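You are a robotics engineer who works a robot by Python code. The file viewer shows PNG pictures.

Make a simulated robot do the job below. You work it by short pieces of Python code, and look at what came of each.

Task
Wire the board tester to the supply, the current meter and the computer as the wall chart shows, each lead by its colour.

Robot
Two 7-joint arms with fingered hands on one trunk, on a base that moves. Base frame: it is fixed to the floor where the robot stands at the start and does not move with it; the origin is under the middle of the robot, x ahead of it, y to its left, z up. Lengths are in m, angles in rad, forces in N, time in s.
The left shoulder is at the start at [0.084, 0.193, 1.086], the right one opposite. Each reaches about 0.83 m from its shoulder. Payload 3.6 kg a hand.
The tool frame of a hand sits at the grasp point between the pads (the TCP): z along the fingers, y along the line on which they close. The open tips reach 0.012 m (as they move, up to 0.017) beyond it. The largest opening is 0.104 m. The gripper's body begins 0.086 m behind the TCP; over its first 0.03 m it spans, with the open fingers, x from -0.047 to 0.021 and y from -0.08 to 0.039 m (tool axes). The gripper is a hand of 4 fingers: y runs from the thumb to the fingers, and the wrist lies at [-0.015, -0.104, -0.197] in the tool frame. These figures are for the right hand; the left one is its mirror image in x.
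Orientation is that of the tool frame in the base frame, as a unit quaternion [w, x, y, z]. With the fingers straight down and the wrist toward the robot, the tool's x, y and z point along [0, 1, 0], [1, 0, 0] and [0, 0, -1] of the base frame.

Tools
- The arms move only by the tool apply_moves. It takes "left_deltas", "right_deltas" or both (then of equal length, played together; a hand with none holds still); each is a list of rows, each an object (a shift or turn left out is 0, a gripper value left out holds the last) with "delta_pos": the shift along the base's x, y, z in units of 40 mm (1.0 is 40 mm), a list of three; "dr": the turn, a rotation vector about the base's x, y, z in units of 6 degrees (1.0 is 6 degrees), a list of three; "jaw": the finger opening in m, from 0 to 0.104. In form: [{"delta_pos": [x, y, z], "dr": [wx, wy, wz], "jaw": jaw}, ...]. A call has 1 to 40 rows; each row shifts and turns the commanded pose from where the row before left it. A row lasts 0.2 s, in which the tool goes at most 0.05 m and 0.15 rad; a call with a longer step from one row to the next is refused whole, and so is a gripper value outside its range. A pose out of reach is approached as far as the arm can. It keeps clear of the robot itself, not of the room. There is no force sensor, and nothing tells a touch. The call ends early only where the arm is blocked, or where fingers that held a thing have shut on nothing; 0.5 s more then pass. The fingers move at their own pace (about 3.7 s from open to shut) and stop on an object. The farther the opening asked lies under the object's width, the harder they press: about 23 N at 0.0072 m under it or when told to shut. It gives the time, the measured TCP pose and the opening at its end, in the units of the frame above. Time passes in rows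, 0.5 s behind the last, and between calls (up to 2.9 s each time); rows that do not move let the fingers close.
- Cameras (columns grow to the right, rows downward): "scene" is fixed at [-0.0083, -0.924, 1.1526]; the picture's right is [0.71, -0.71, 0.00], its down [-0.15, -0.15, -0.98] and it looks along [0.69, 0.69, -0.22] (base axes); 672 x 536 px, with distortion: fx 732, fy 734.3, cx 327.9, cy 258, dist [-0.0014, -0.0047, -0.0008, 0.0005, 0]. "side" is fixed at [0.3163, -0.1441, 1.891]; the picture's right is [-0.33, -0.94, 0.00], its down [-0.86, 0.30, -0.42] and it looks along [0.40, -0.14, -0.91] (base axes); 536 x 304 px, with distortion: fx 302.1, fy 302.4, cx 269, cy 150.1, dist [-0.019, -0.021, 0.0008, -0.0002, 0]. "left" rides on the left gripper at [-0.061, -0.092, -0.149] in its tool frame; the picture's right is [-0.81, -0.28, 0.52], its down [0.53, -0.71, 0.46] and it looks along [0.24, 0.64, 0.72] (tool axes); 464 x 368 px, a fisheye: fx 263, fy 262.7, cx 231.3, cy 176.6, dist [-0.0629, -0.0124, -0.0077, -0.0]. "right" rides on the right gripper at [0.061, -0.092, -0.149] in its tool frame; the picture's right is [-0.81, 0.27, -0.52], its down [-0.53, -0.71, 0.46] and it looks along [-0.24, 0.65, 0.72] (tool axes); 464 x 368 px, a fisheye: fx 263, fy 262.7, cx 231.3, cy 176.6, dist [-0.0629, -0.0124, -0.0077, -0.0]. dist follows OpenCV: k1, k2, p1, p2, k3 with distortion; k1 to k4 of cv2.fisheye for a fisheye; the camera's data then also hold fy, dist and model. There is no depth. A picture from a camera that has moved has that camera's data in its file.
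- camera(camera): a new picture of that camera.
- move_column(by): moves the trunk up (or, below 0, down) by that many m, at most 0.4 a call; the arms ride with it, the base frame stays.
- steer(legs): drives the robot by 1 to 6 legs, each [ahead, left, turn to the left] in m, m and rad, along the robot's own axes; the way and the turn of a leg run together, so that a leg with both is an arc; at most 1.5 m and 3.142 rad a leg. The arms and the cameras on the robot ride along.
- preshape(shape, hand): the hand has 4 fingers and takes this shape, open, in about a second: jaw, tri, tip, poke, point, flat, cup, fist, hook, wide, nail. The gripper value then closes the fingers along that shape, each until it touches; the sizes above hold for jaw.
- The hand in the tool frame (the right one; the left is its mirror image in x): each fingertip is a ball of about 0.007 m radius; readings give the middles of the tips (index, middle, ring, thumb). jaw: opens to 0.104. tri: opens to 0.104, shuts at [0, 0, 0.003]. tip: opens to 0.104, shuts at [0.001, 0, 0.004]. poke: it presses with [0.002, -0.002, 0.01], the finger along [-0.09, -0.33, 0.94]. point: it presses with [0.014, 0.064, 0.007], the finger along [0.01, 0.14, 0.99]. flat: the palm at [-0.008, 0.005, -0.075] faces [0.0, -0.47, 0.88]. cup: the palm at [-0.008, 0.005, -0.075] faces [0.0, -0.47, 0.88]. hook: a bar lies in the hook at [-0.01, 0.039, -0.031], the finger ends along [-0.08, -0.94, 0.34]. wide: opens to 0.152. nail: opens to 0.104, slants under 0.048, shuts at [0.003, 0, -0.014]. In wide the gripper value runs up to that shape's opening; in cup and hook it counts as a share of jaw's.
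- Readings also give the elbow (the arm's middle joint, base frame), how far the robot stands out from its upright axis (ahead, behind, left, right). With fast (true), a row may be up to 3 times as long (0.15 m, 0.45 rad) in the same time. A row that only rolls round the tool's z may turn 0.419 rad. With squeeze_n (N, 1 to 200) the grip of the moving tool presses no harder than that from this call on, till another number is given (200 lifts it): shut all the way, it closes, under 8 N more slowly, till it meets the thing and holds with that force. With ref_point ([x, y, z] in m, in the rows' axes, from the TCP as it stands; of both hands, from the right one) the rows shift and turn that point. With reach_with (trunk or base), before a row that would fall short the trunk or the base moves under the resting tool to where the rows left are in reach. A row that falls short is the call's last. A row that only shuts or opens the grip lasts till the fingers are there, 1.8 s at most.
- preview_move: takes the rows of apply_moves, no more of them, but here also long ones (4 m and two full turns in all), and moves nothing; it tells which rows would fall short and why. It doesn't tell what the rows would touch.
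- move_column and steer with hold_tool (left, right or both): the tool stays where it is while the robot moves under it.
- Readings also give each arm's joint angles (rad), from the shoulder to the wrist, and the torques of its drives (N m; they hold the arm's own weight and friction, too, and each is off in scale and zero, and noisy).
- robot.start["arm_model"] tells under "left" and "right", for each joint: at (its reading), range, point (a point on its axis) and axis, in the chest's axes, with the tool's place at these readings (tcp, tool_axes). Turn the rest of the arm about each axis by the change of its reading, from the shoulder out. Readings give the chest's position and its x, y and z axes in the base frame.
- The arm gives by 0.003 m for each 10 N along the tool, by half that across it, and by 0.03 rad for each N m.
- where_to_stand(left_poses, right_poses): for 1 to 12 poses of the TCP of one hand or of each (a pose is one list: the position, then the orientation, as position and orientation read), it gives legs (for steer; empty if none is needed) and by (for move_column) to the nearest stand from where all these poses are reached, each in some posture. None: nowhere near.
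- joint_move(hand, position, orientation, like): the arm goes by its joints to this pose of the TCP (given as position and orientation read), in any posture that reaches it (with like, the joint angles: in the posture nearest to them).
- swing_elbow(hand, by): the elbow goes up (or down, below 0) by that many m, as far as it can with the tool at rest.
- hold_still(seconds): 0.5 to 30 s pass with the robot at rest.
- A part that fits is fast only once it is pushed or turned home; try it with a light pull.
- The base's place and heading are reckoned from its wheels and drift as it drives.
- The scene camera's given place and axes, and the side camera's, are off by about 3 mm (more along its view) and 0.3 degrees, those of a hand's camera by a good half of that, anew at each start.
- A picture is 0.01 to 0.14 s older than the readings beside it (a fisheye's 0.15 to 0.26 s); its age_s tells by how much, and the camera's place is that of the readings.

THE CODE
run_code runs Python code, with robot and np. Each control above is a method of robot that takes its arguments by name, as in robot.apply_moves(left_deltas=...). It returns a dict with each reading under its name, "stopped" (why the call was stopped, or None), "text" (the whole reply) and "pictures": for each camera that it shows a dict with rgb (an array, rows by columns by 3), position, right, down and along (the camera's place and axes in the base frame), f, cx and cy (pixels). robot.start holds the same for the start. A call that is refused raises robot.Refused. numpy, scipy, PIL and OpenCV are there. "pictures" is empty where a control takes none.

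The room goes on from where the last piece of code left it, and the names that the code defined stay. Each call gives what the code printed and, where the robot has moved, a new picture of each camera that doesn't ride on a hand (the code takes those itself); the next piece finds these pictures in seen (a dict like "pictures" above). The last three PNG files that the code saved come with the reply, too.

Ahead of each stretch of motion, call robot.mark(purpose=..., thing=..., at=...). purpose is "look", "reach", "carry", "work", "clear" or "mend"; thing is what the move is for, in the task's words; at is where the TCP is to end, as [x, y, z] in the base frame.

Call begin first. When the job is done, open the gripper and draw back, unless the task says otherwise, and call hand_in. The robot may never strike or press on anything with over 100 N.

Request:
begin()

```text
The code runs in /workdir/runs/start0.
t: 0.0
left_position: [0.5304, 0.0149, 1.0789]
left_orientation: [0.0, 0.707, 0.707, 0.0]
left_grip_width: 0.1036
left_shape: jaw
left_fingertips: [[-0.0061, 0.058, 0.003], [0.0114, 0.059, 0.0039], [0.0284, 0.06, 0.0001], [-0.0001, -0.0595, 0.0023]]
left_joint angles: [2.18, 0.311, -0.965, 1.78, 1.019, -2.011, 1.159]
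left_joint torques: [13.43, 0.65, 4.52, 0.32, -0.62, 0.38, 0.08]
left_elbow: [0.3872, 0.265, 1.1094]
right_position: [0.3286, -0.4221, 1.0733]
right_orientation: [0.001, 0.707, 0.707, 0.0]
right_grip_width: 0.1037
right_shape: jaw
right_fingertips: [[0.0061, 0.0581, 0.0033], [-0.0106, 0.059, 0.0043], [-0.0277, 0.0586, -0.0004], [-0.0001, -0.0581, 0.0016]]
right_joint angles: [1.464, 2.363, -0.625, 2.154, 2.161, -0.979, 0.047]
right_joint torques: [0.05, 5.2, 8.84, -3.2, 0.03, 0.65, 0.06]
right_elbow: [-0.0634, -0.4251, 1.2379]
trunk travel left (down, up): [-0.317, 0.219]
robot x, y, heading: [-0.0025, 0.0002, -0.001]
stands out: [0.607, 0.281, 0.334, 0.505]
chest position: [0.0674, 0.0008, 1.0969]
chest axes: [[0.8348, 0.0, -0.5506], [0.0, 1.0, 0.0], [0.5506, 0.0, 0.8348]]
at 0 s; pictures: scene, side
```

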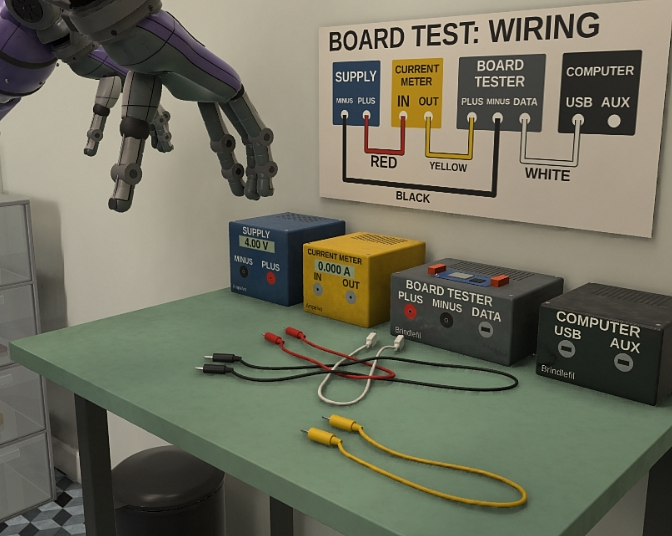

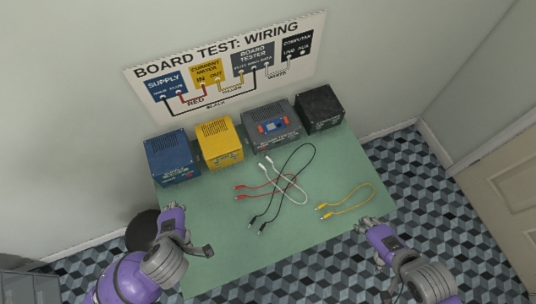

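```python
import cv2, json
from PIL import Image
S=robot.start
print(S.keys())
print(S['arm_model'])
for k,p in S['pictures'].items():
    print(k,{a:(b if a!='rgb' else b.shape) for a,b in p.items()})
def save(name,img,scale=1,box=None):
    if box is not None: img=img[box[1]:box[3],box[0]:box[2]]
    img=cv2.resize(img,None,fx=scale,fy=scale,interpolation=cv2.INTER_CUBIC)
    Image.fromarray(img).save(name)
L=robot.camera(camera='left');R=robot.camera(camera='right')
print(L['text'])
save('a.png',S['pictures']['scene']['rgb'],3,(170,190,672,536))
save('b.png',L['pictures']['left']['rgb'],2.5)
save('c.png',R['pictures']['right']['rgb'],2.5)
```

```text
dict_keys(['stopped', 'text', 't', 'left_position', 'left_orientation', 'left_grip_width', 'left_shape', 'left_fingertips', 'left_joint angles', 'left_joint torques', 'left_elbow', 'right_position', 'right_orientation', 'right_grip_width', 'right_shape', 'right_fingertips', 'right_joint angles', 'right_joint torques', 'right_elbow', 'trunk travel left (down, up)', 'robot x, y, heading', 'stands out', 'chest position', 'chest axes', 'pictures', 'arm_model'])
{'left': {'at': [2.17992, 0.31032, -0.96552, 1.77954, 1.0184, -2.0101, 1.1589], 'range': [[-1.15192, 2.96706], [-0.40143, 2.56563], [-2.56563, 2.56563], [0.03491, 2.51327], [-2.86234, 2.86234], [-2.00713, 2.00713], [-3.00197, 3.00197]], 'point': [[0.02, 0.1246, 0.0], [0.02, 0.1926, 0.0], [0.0931, 0.2212, 0.051], [0.2602, 0.265, 0.1878], [0.256, 0.1926, 0.2516], [0.2014, 0.0301, 0.3464], [0.2532, 0.0301, 0.328]], 'axis': [[0.0, -1.0, 0.0], [-0.5721, 0.0, 0.8202], [-0.781, -0.3053, -0.5448], [0.613, -0.5418, -0.5751], [0.2788, 0.8294, -0.4841], [-0.3077, -0.4004, -0.8631], [-0.9419, 0.0, 0.3358]], 'slides': [False, False, False, False, False, False, False], 'tcp': [0.3972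, 0.0152, 0.2392], 'tool_axes': [[0.0, 1.0, 0.0], [0.8351, 0.0, 0.5502], [0.5502, 0.0, -0.8351]]}, 'right': {'at': [1.46398, 2.363, -0.625, 2.15374, 2.16054, -0.97965, 0.04712], 'range': [[-1.15192, 2.96706], [-0.40143, 2.56563], [-2.56563, 2.56563], [0.03491, 2.51327], [-2.86234, 2.86234], [-2.00713, 2.00713], [-3.00197, 3.00197]], 'point': [[0.02, -0.1246, 0.0], [0.02, -0.1926, 0.0], [-0.0463, -0.2584, 0.0071], [-0.1864, -0.4239, 0.0459], [-0.1217, -0.4441, 0.1148], [0.0355, -0.4365, 0.2313], [0.0874, -0.4365, 0.2129]], 'axis': [[0.0, -1.0, 0.0], [-0.1066, 0.0, -0.9943], [-0.7078, -0.7023, 0.0759], [-0.504, 0.5773, 0.6424], [0.8029, 0.0389, 0.5949], [0.0157, -0.9989, 0.0442], [0.9423, 0.0, -0.3348]], 'slides': [False, False, False, False, False, False, False], 'tcp': [0.2314, -0.4215, 0.1243], 'tool_axes': [[0.0001, 1.0, 0.0001], [0.8345, -0.0001, 0.5511], [0.5511, 0.0001, -0.8345]]}}
scene {'position': array([-0.0083, -0.924 ,  1.1526]), 'right': array([ 0.7064, -0.7078,  0.    ]), 'down': array([-0.1543, -0.154 , -0.9759]), 'along': array([ 0.6908,  0.6894, -0.218 ]), 'f': 732.0, 'cx': 327.9, 'cy': 258.0, 'fy': 734.3, 'dist': array([-0.0014, -0.0047, -0.0008,  0.0005,  0.    ]), 'model': 'radial', 'age_s': 0.051, 'rgb': (536, 672, 3)}
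right {'position': array([ 0.2383, -0.3608,  1.222 ]), 'right': array([ 0.2742, -0.8107,  0.5173]), 'down': array([-0.7136, -0.5322, -0.4557]), 'along': array([ 0.6447, -0.2442, -0.7243]), 'f': 263.0, 'cx': 231.3, 'cy': 176.6, 'fy': 262.7, 'dist': array([-0.0629, -0.0124, -0.0077, -0.    ]), 'model': 'fisheye', 'age_s': 0.173, 'rgb': (368, 464, 3)}
left {'position': array([ 0.4384, -0.0452,  1.227 ]), 'right': array([-0.2752, -0.8094, -0.5188]), 'down': array([-0.7142,  0.5333, -0.4533]), 'along': array([ 0.6436,  0.2458, -0.7249]), 'f': 263.0, 'cx': 231.3, 'cy': 176.6, 'fy': 262.7, 'dist': array([-0.0629, -0.0124, -0.0077, -0.    ]), 'model': 'fisheye', 'age_s': 0.196, 'rgb': (368, 464, 3)}
side {'position': array([ 0.3163, -0.1441,  1.891 ]), 'right': array([-0.3288, -0.9444,  0.    ]), 'down': array([-0.8578,  0.2986, -0.4182]), 'along': array([ 0.395 , -0.1375, -0.9083]), 'f': 302.1, 'cx': 269.0, 'cy': 150.1, 'fy': 302.4, 'dist': array([-0.019 , -0.021 ,  0.0008, -0.0002,  0.    ]), 'model': 'radial', 'age_s': 0.033, 'rgb': (304, 536, 3)}
taken
at 0 s; pictures: a.png, b.png, c.png
```

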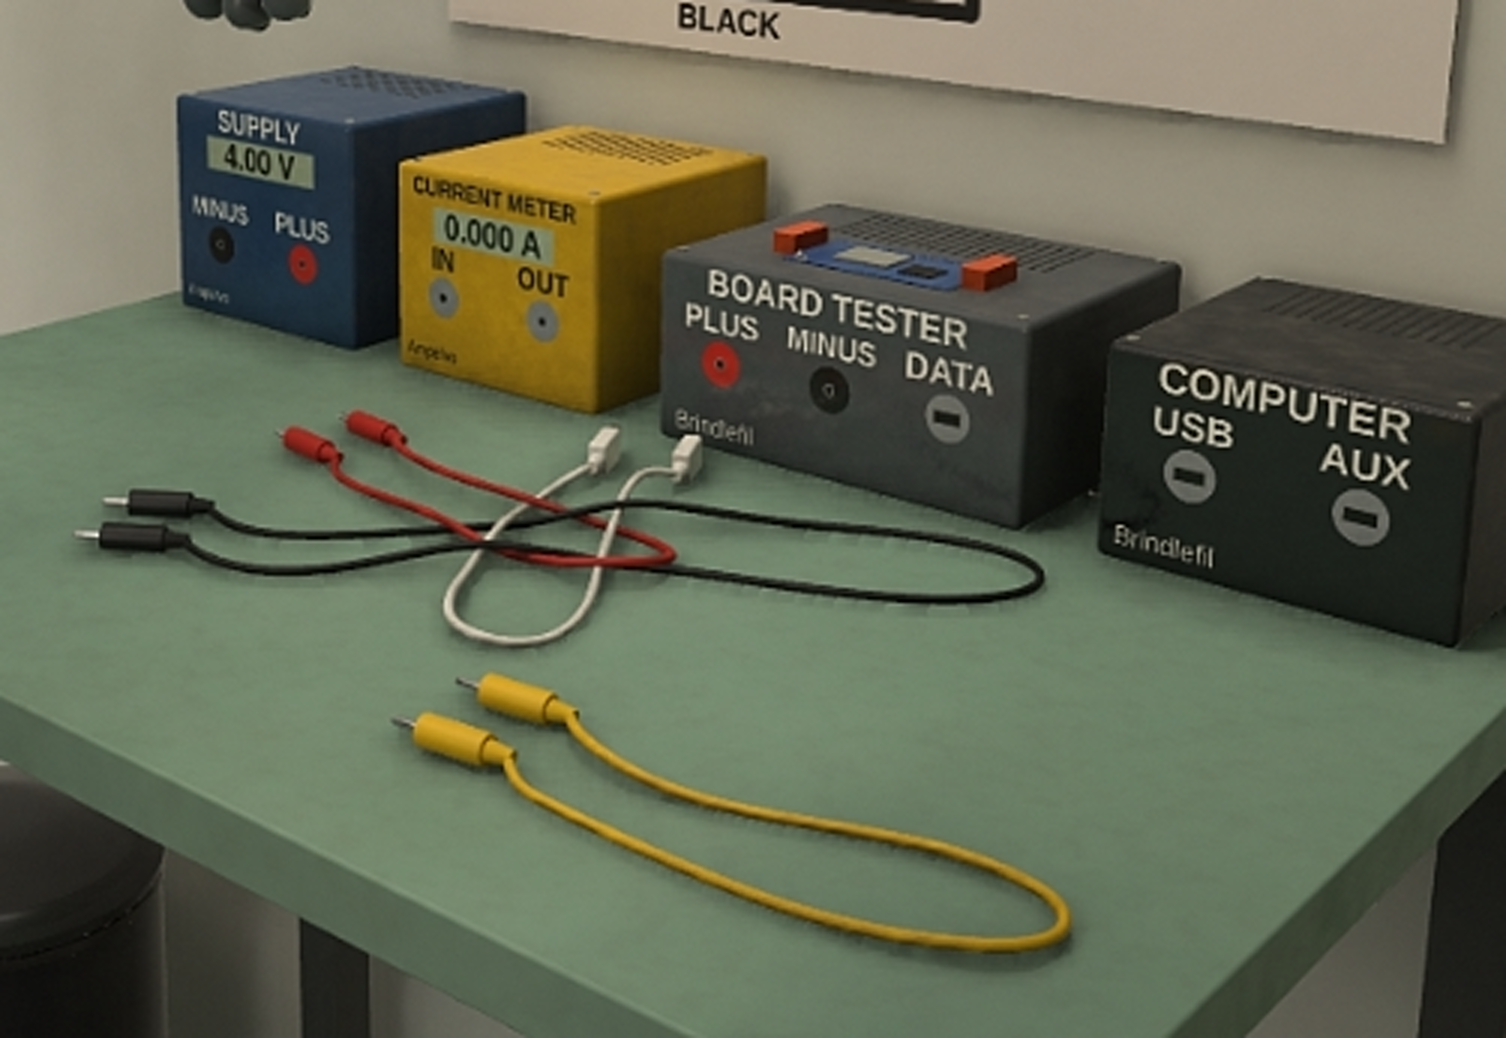

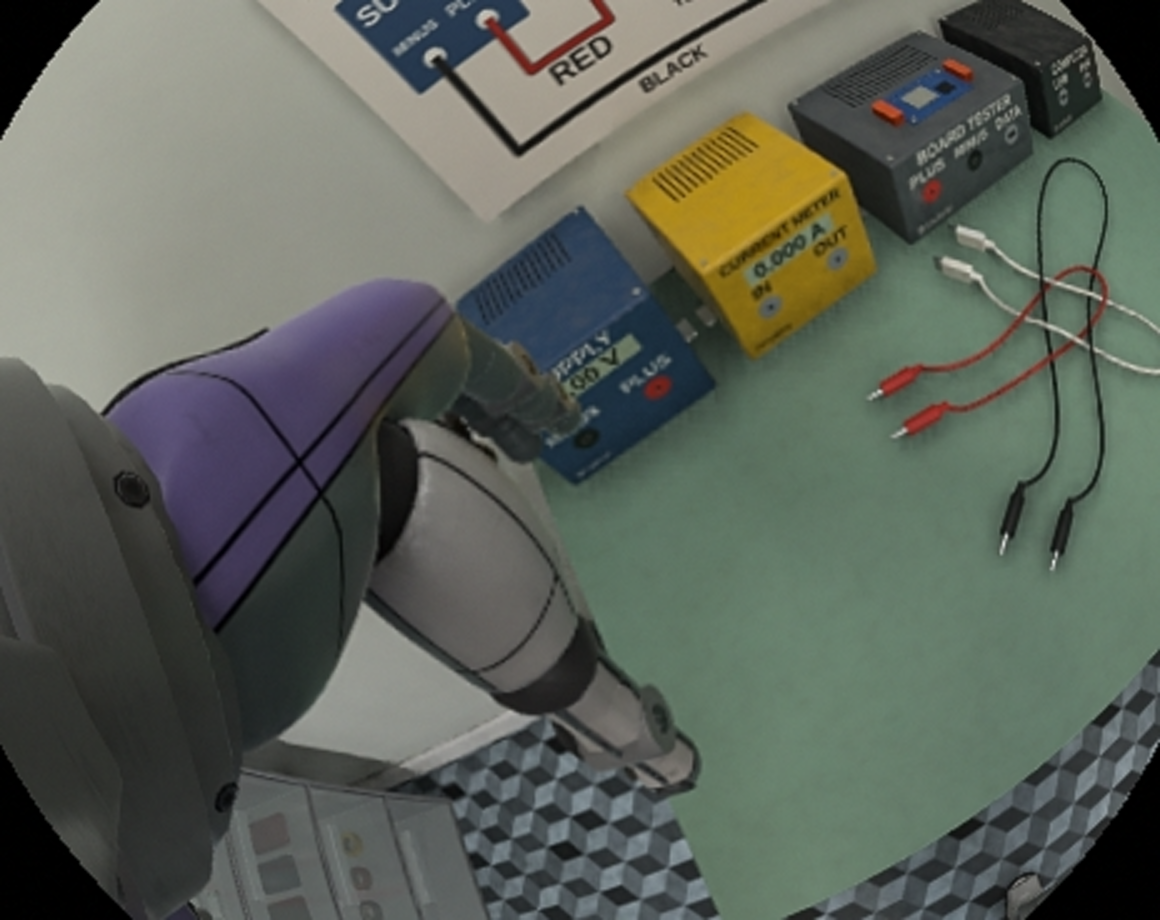

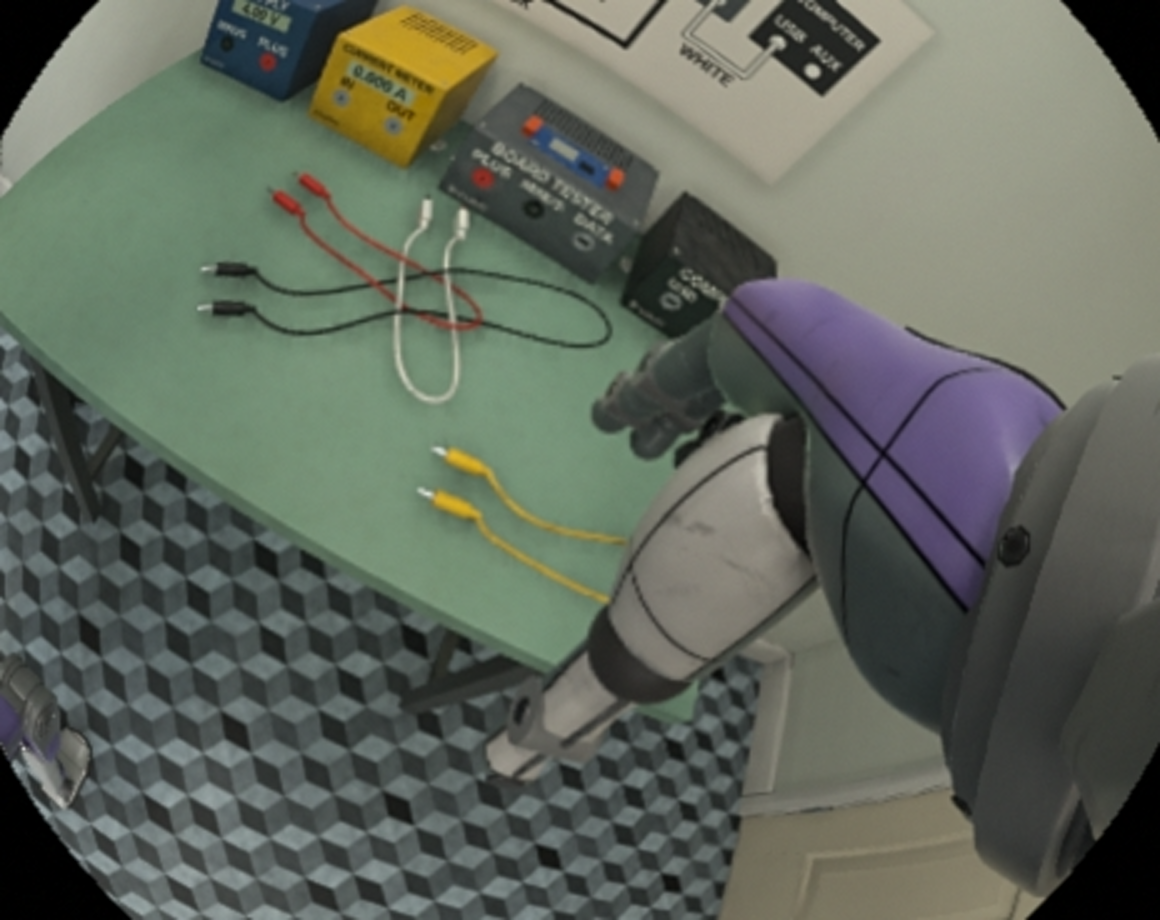

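```python
from scipy.spatial.transform import Rotation as Rot
from scipy.optimize import least_squares
def grab(cam,n=6):
    ps=[robot.camera(camera=cam)['pictures'][cam] for i in range(n)]
    p=dict(ps[-1]); p['rgb']=np.clip(np.mean([q['rgb'].astype(float) for q in ps],0)+.5,0,255).astype(np.uint8)
    return p
def K(p): return np.array([[p['f'],0,p['cx']],[0,p['fy'],p['cy']],[0,0,1.]])
def RC(p):
    M=np.array([p['right'],p['down'],p['along']]).T
    u,s,vt=np.linalg.svd(M); return u@vt
def ray(p,uv):
    uv=np.array(uv,float).reshape(1,1,2)
    if p['model']=='fisheye': n=cv2.fisheye.undistortPoints(uv,K(p),np.array(p['dist'],float))
    else: n=cv2.undistortPoints(uv,K(p),np.array(p['dist'],float))
    d=RC(p)@np.array([n[0,0,0],n[0,0,1],1.]); return np.array(p['position'],float),d/np.linalg.norm(d)
def proj(p,X):
    X=np.atleast_2d(np.array(X,float)); c=(X-p['position'])@RC(p)
    if p['model']=='fisheye':
        r=np.hypot(c[:,0],c[:,1])+1e-12; th=np.arctan2(r,c[:,2]); k=p['dist']
        td=th*(1+k[0]*th**2+k[1]*th**4+k[2]*th**6+k[3]*th**8)
        uv=np.stack([p['f']*td*c[:,0]/r+p['cx'],p['fy']*td*c[:,1]/r+p['cy']],1)
    else:
        uv=cv2.projectPoints(c.reshape(-1,1,3),np.zeros(3),np.zeros(3),K(p),np.array(p['dist'],float))[0].reshape(-1,2)
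    return uv if len(uv)>1 else uv[0]
def tri(obs):
    A=np.zeros((3,3));b=np.zeros(3)
    for p,uv in obs:
        o,d=ray(p,uv);M=np.eye(3)-np.outer(d,d);A+=M;b+=M@o
    X=np.linalg.solve(A,b)
    r=least_squares(lambda X:np.concatenate([proj(p,X)-uv for p,uv in obs]),X)
    return r.x,r.fun
def onz(p,uv,z):
    o,d=ray(p,uv);return o+d*(z-o[2])/d[2]
def crop(p,box,scale,grid=10,gamma=1.0,pts=None):
    img=p['rgb'] if isinstance(p,dict) else p
    x0,y0,x1,y1=box
    im=cv2.resize(img[y0:y1,x0:x1],None,fx=scale,fy=scale,interpolation=cv2.INTER_CUBIC)
    if gamma!=1: im=(255*(im/255.)**gamma).astype(np.uint8)
    im=im.copy()
    if grid:
        for x in range((x0//grid+1)*grid,x1,grid):
            X=int(round((x-x0+.5)*scale-.5)); cv2.line(im,(X,0),(X,8),(0,255,255),1); cv2.putText(im,str(x),(X-12,20),0,.38,(0,255,255),1)
            for y in range((y0//grid+1)*grid,y1,grid):
                Y=int(round((y-y0+.5)*scale-.5)); im[max(Y-0,0):Y+2,max(X-0,0):X+2]=(0,255,255)
        for y in range((y0//grid+1)*grid,y1,grid):
            Y=int(round((y-y0+.5)*scale-.5)); cv2.line(im,(0,Y),(8,Y),(0,255,255),1); cv2.putText(im,str(y),(10,Y+4),0,.38,(0,255,255),1)
    if pts is not None:
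        for u,v in np.atleast_2d(pts):
            if abs(u)<5000 and abs(v)<5000:
                cv2.drawMarker(im,(int(round((u-x0+.5)*scale-.5)),int(round((v-y0+.5)*scale-.5))),(255,0,255),cv2.MARKER_CROSS,9,1)
    return im
def sv(name,im): Image.fromarray(im).save(name)
np.set_printoptions(precision=4,suppress=True,linewidth=150)
P0={c:grab(c,8) for c in ['scene','side','left','right']}
print(robot.camera(camera='side'))  if False else None
sv('a.png',crop(P0['scene'],(310,0,672,240),3.5,0))
sv('b.png',crop(P0['scene'],(185,315,415,415),7))
sv('c.png',crop(P0['side'],(135,75,405,300),5))
```

```text
at 0 s; pictures: a.png, b.png, c.png
```

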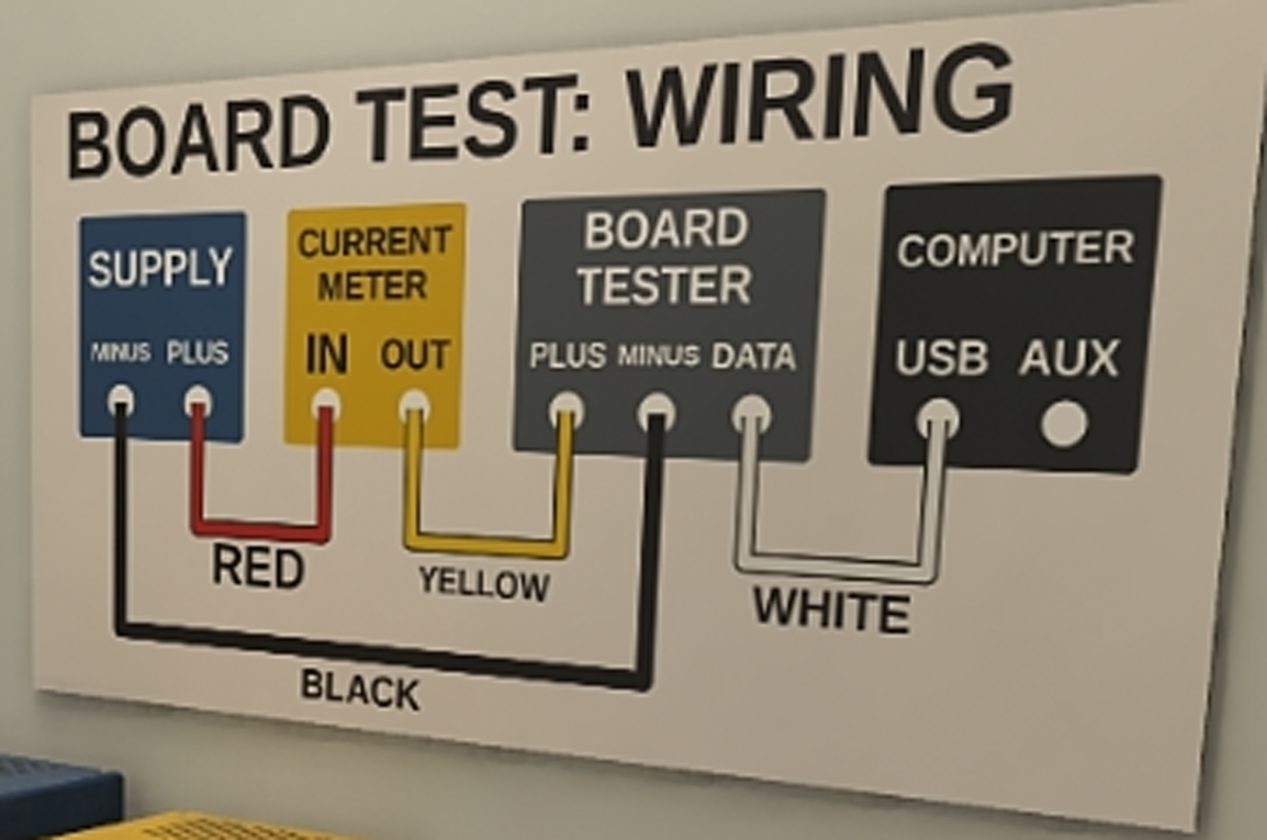

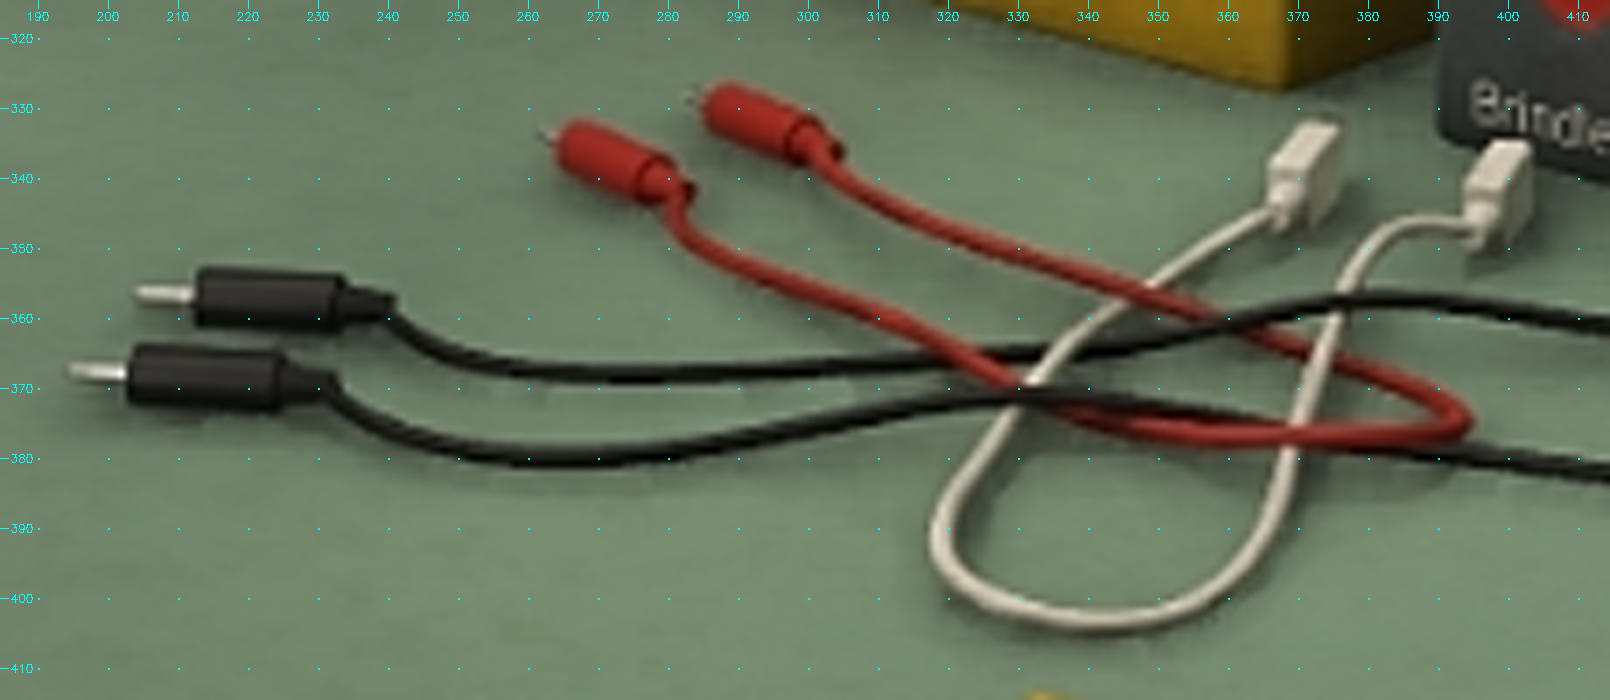

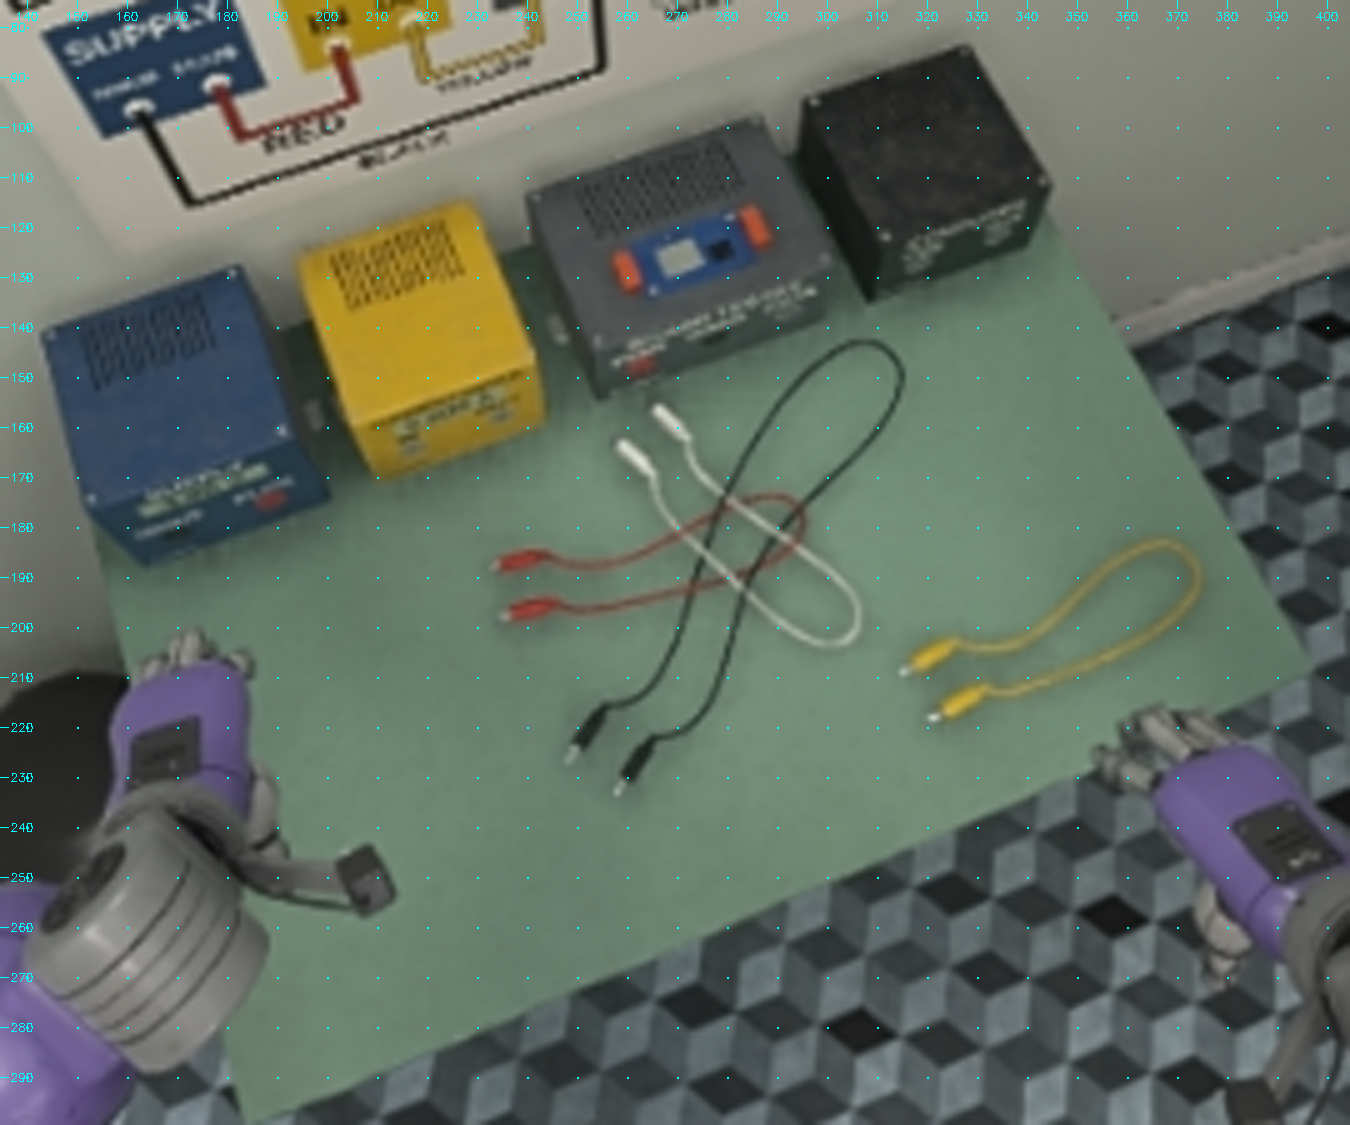

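```python
sv('a.png',crop(P0['scene'],(220,205,440,345),7,gamma=.75))
sv('b.png',crop(P0['scene'],(380,250,672,415),5.5,gamma=.7))
sv('c.png',crop(P0['scene'],(355,322,415,360),22,gamma=1))
```

```text
at 0 s; pictures: a.png, b.png, c.png
```

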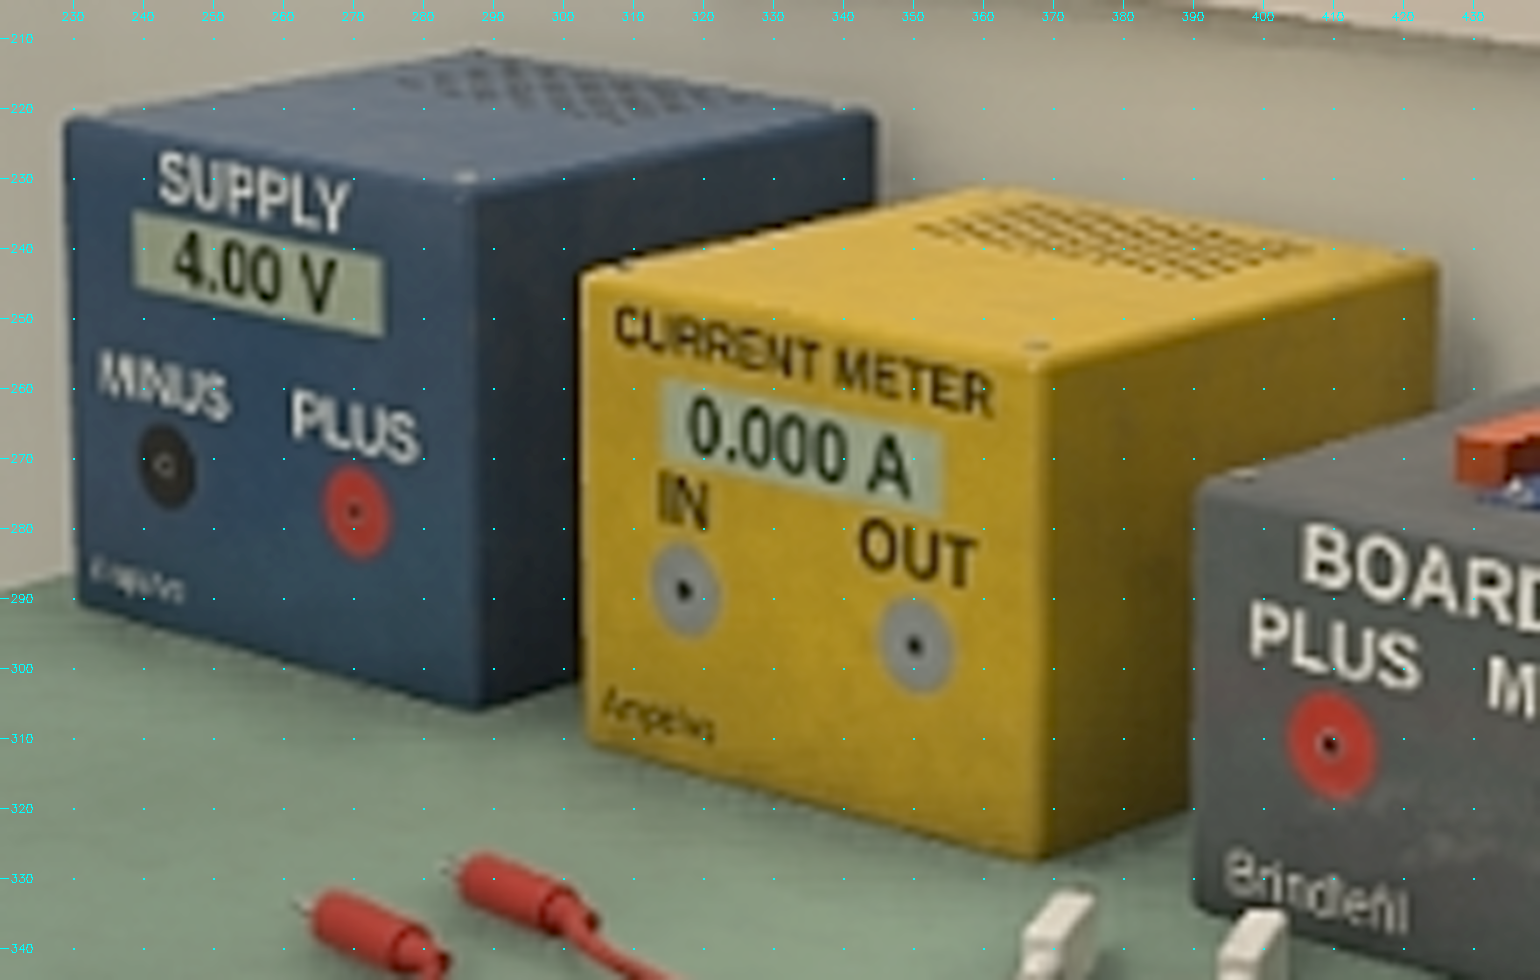

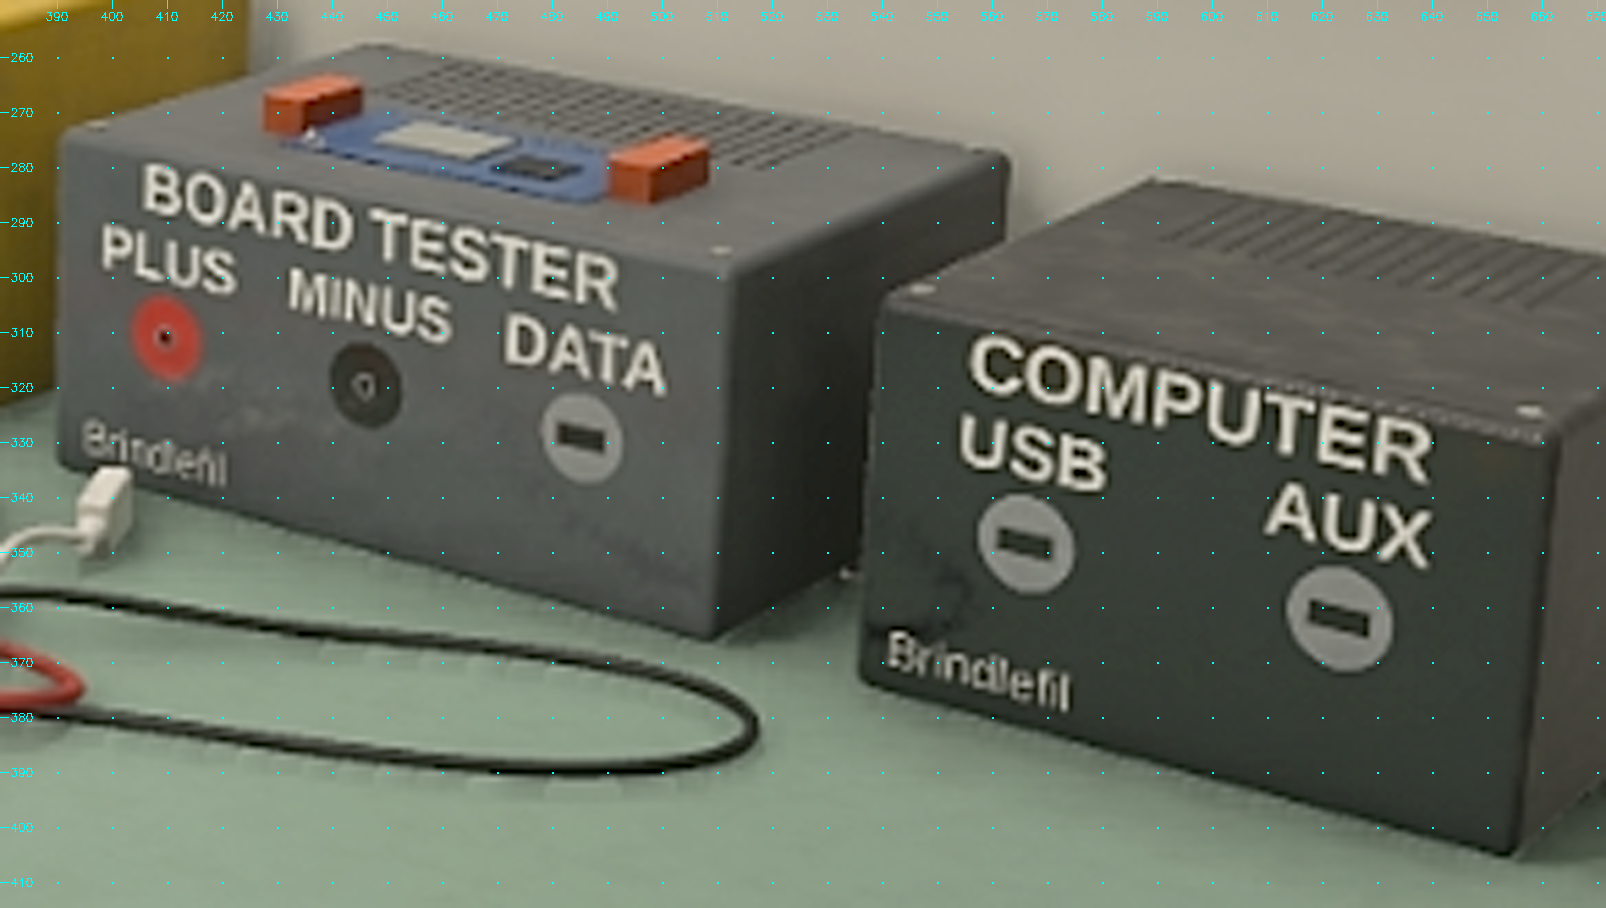

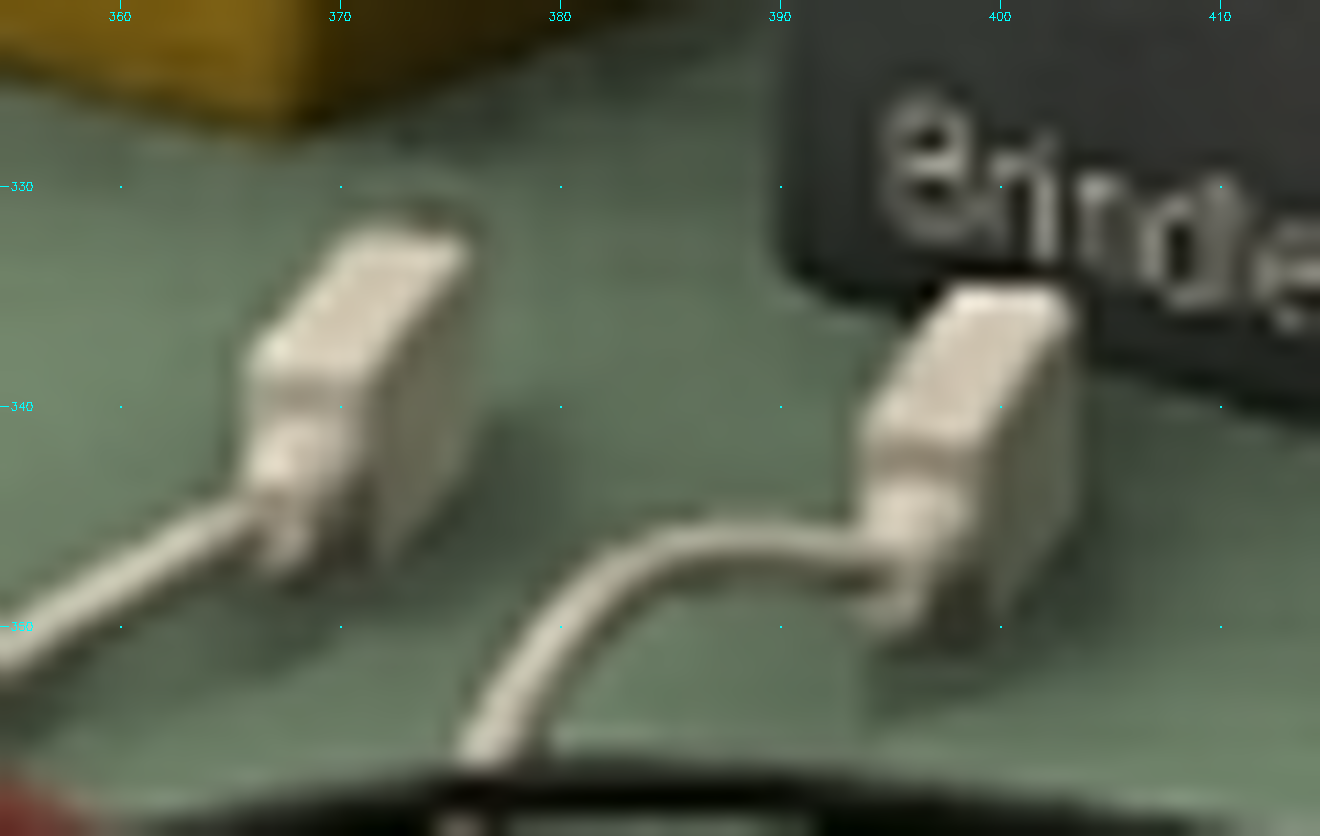

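```python
sv('a.png',crop(P0['left'],(215,0,464,240),5.5,gamma=.75))
sv('b.png',crop(P0['right'],(70,0,320,225),5.5,gamma=.75))
sv('c.png',crop(P0['left'],(360,80,410,125),22,gamma=1))
```

```text
at 0 s; pictures: a.png, b.png, c.png
```

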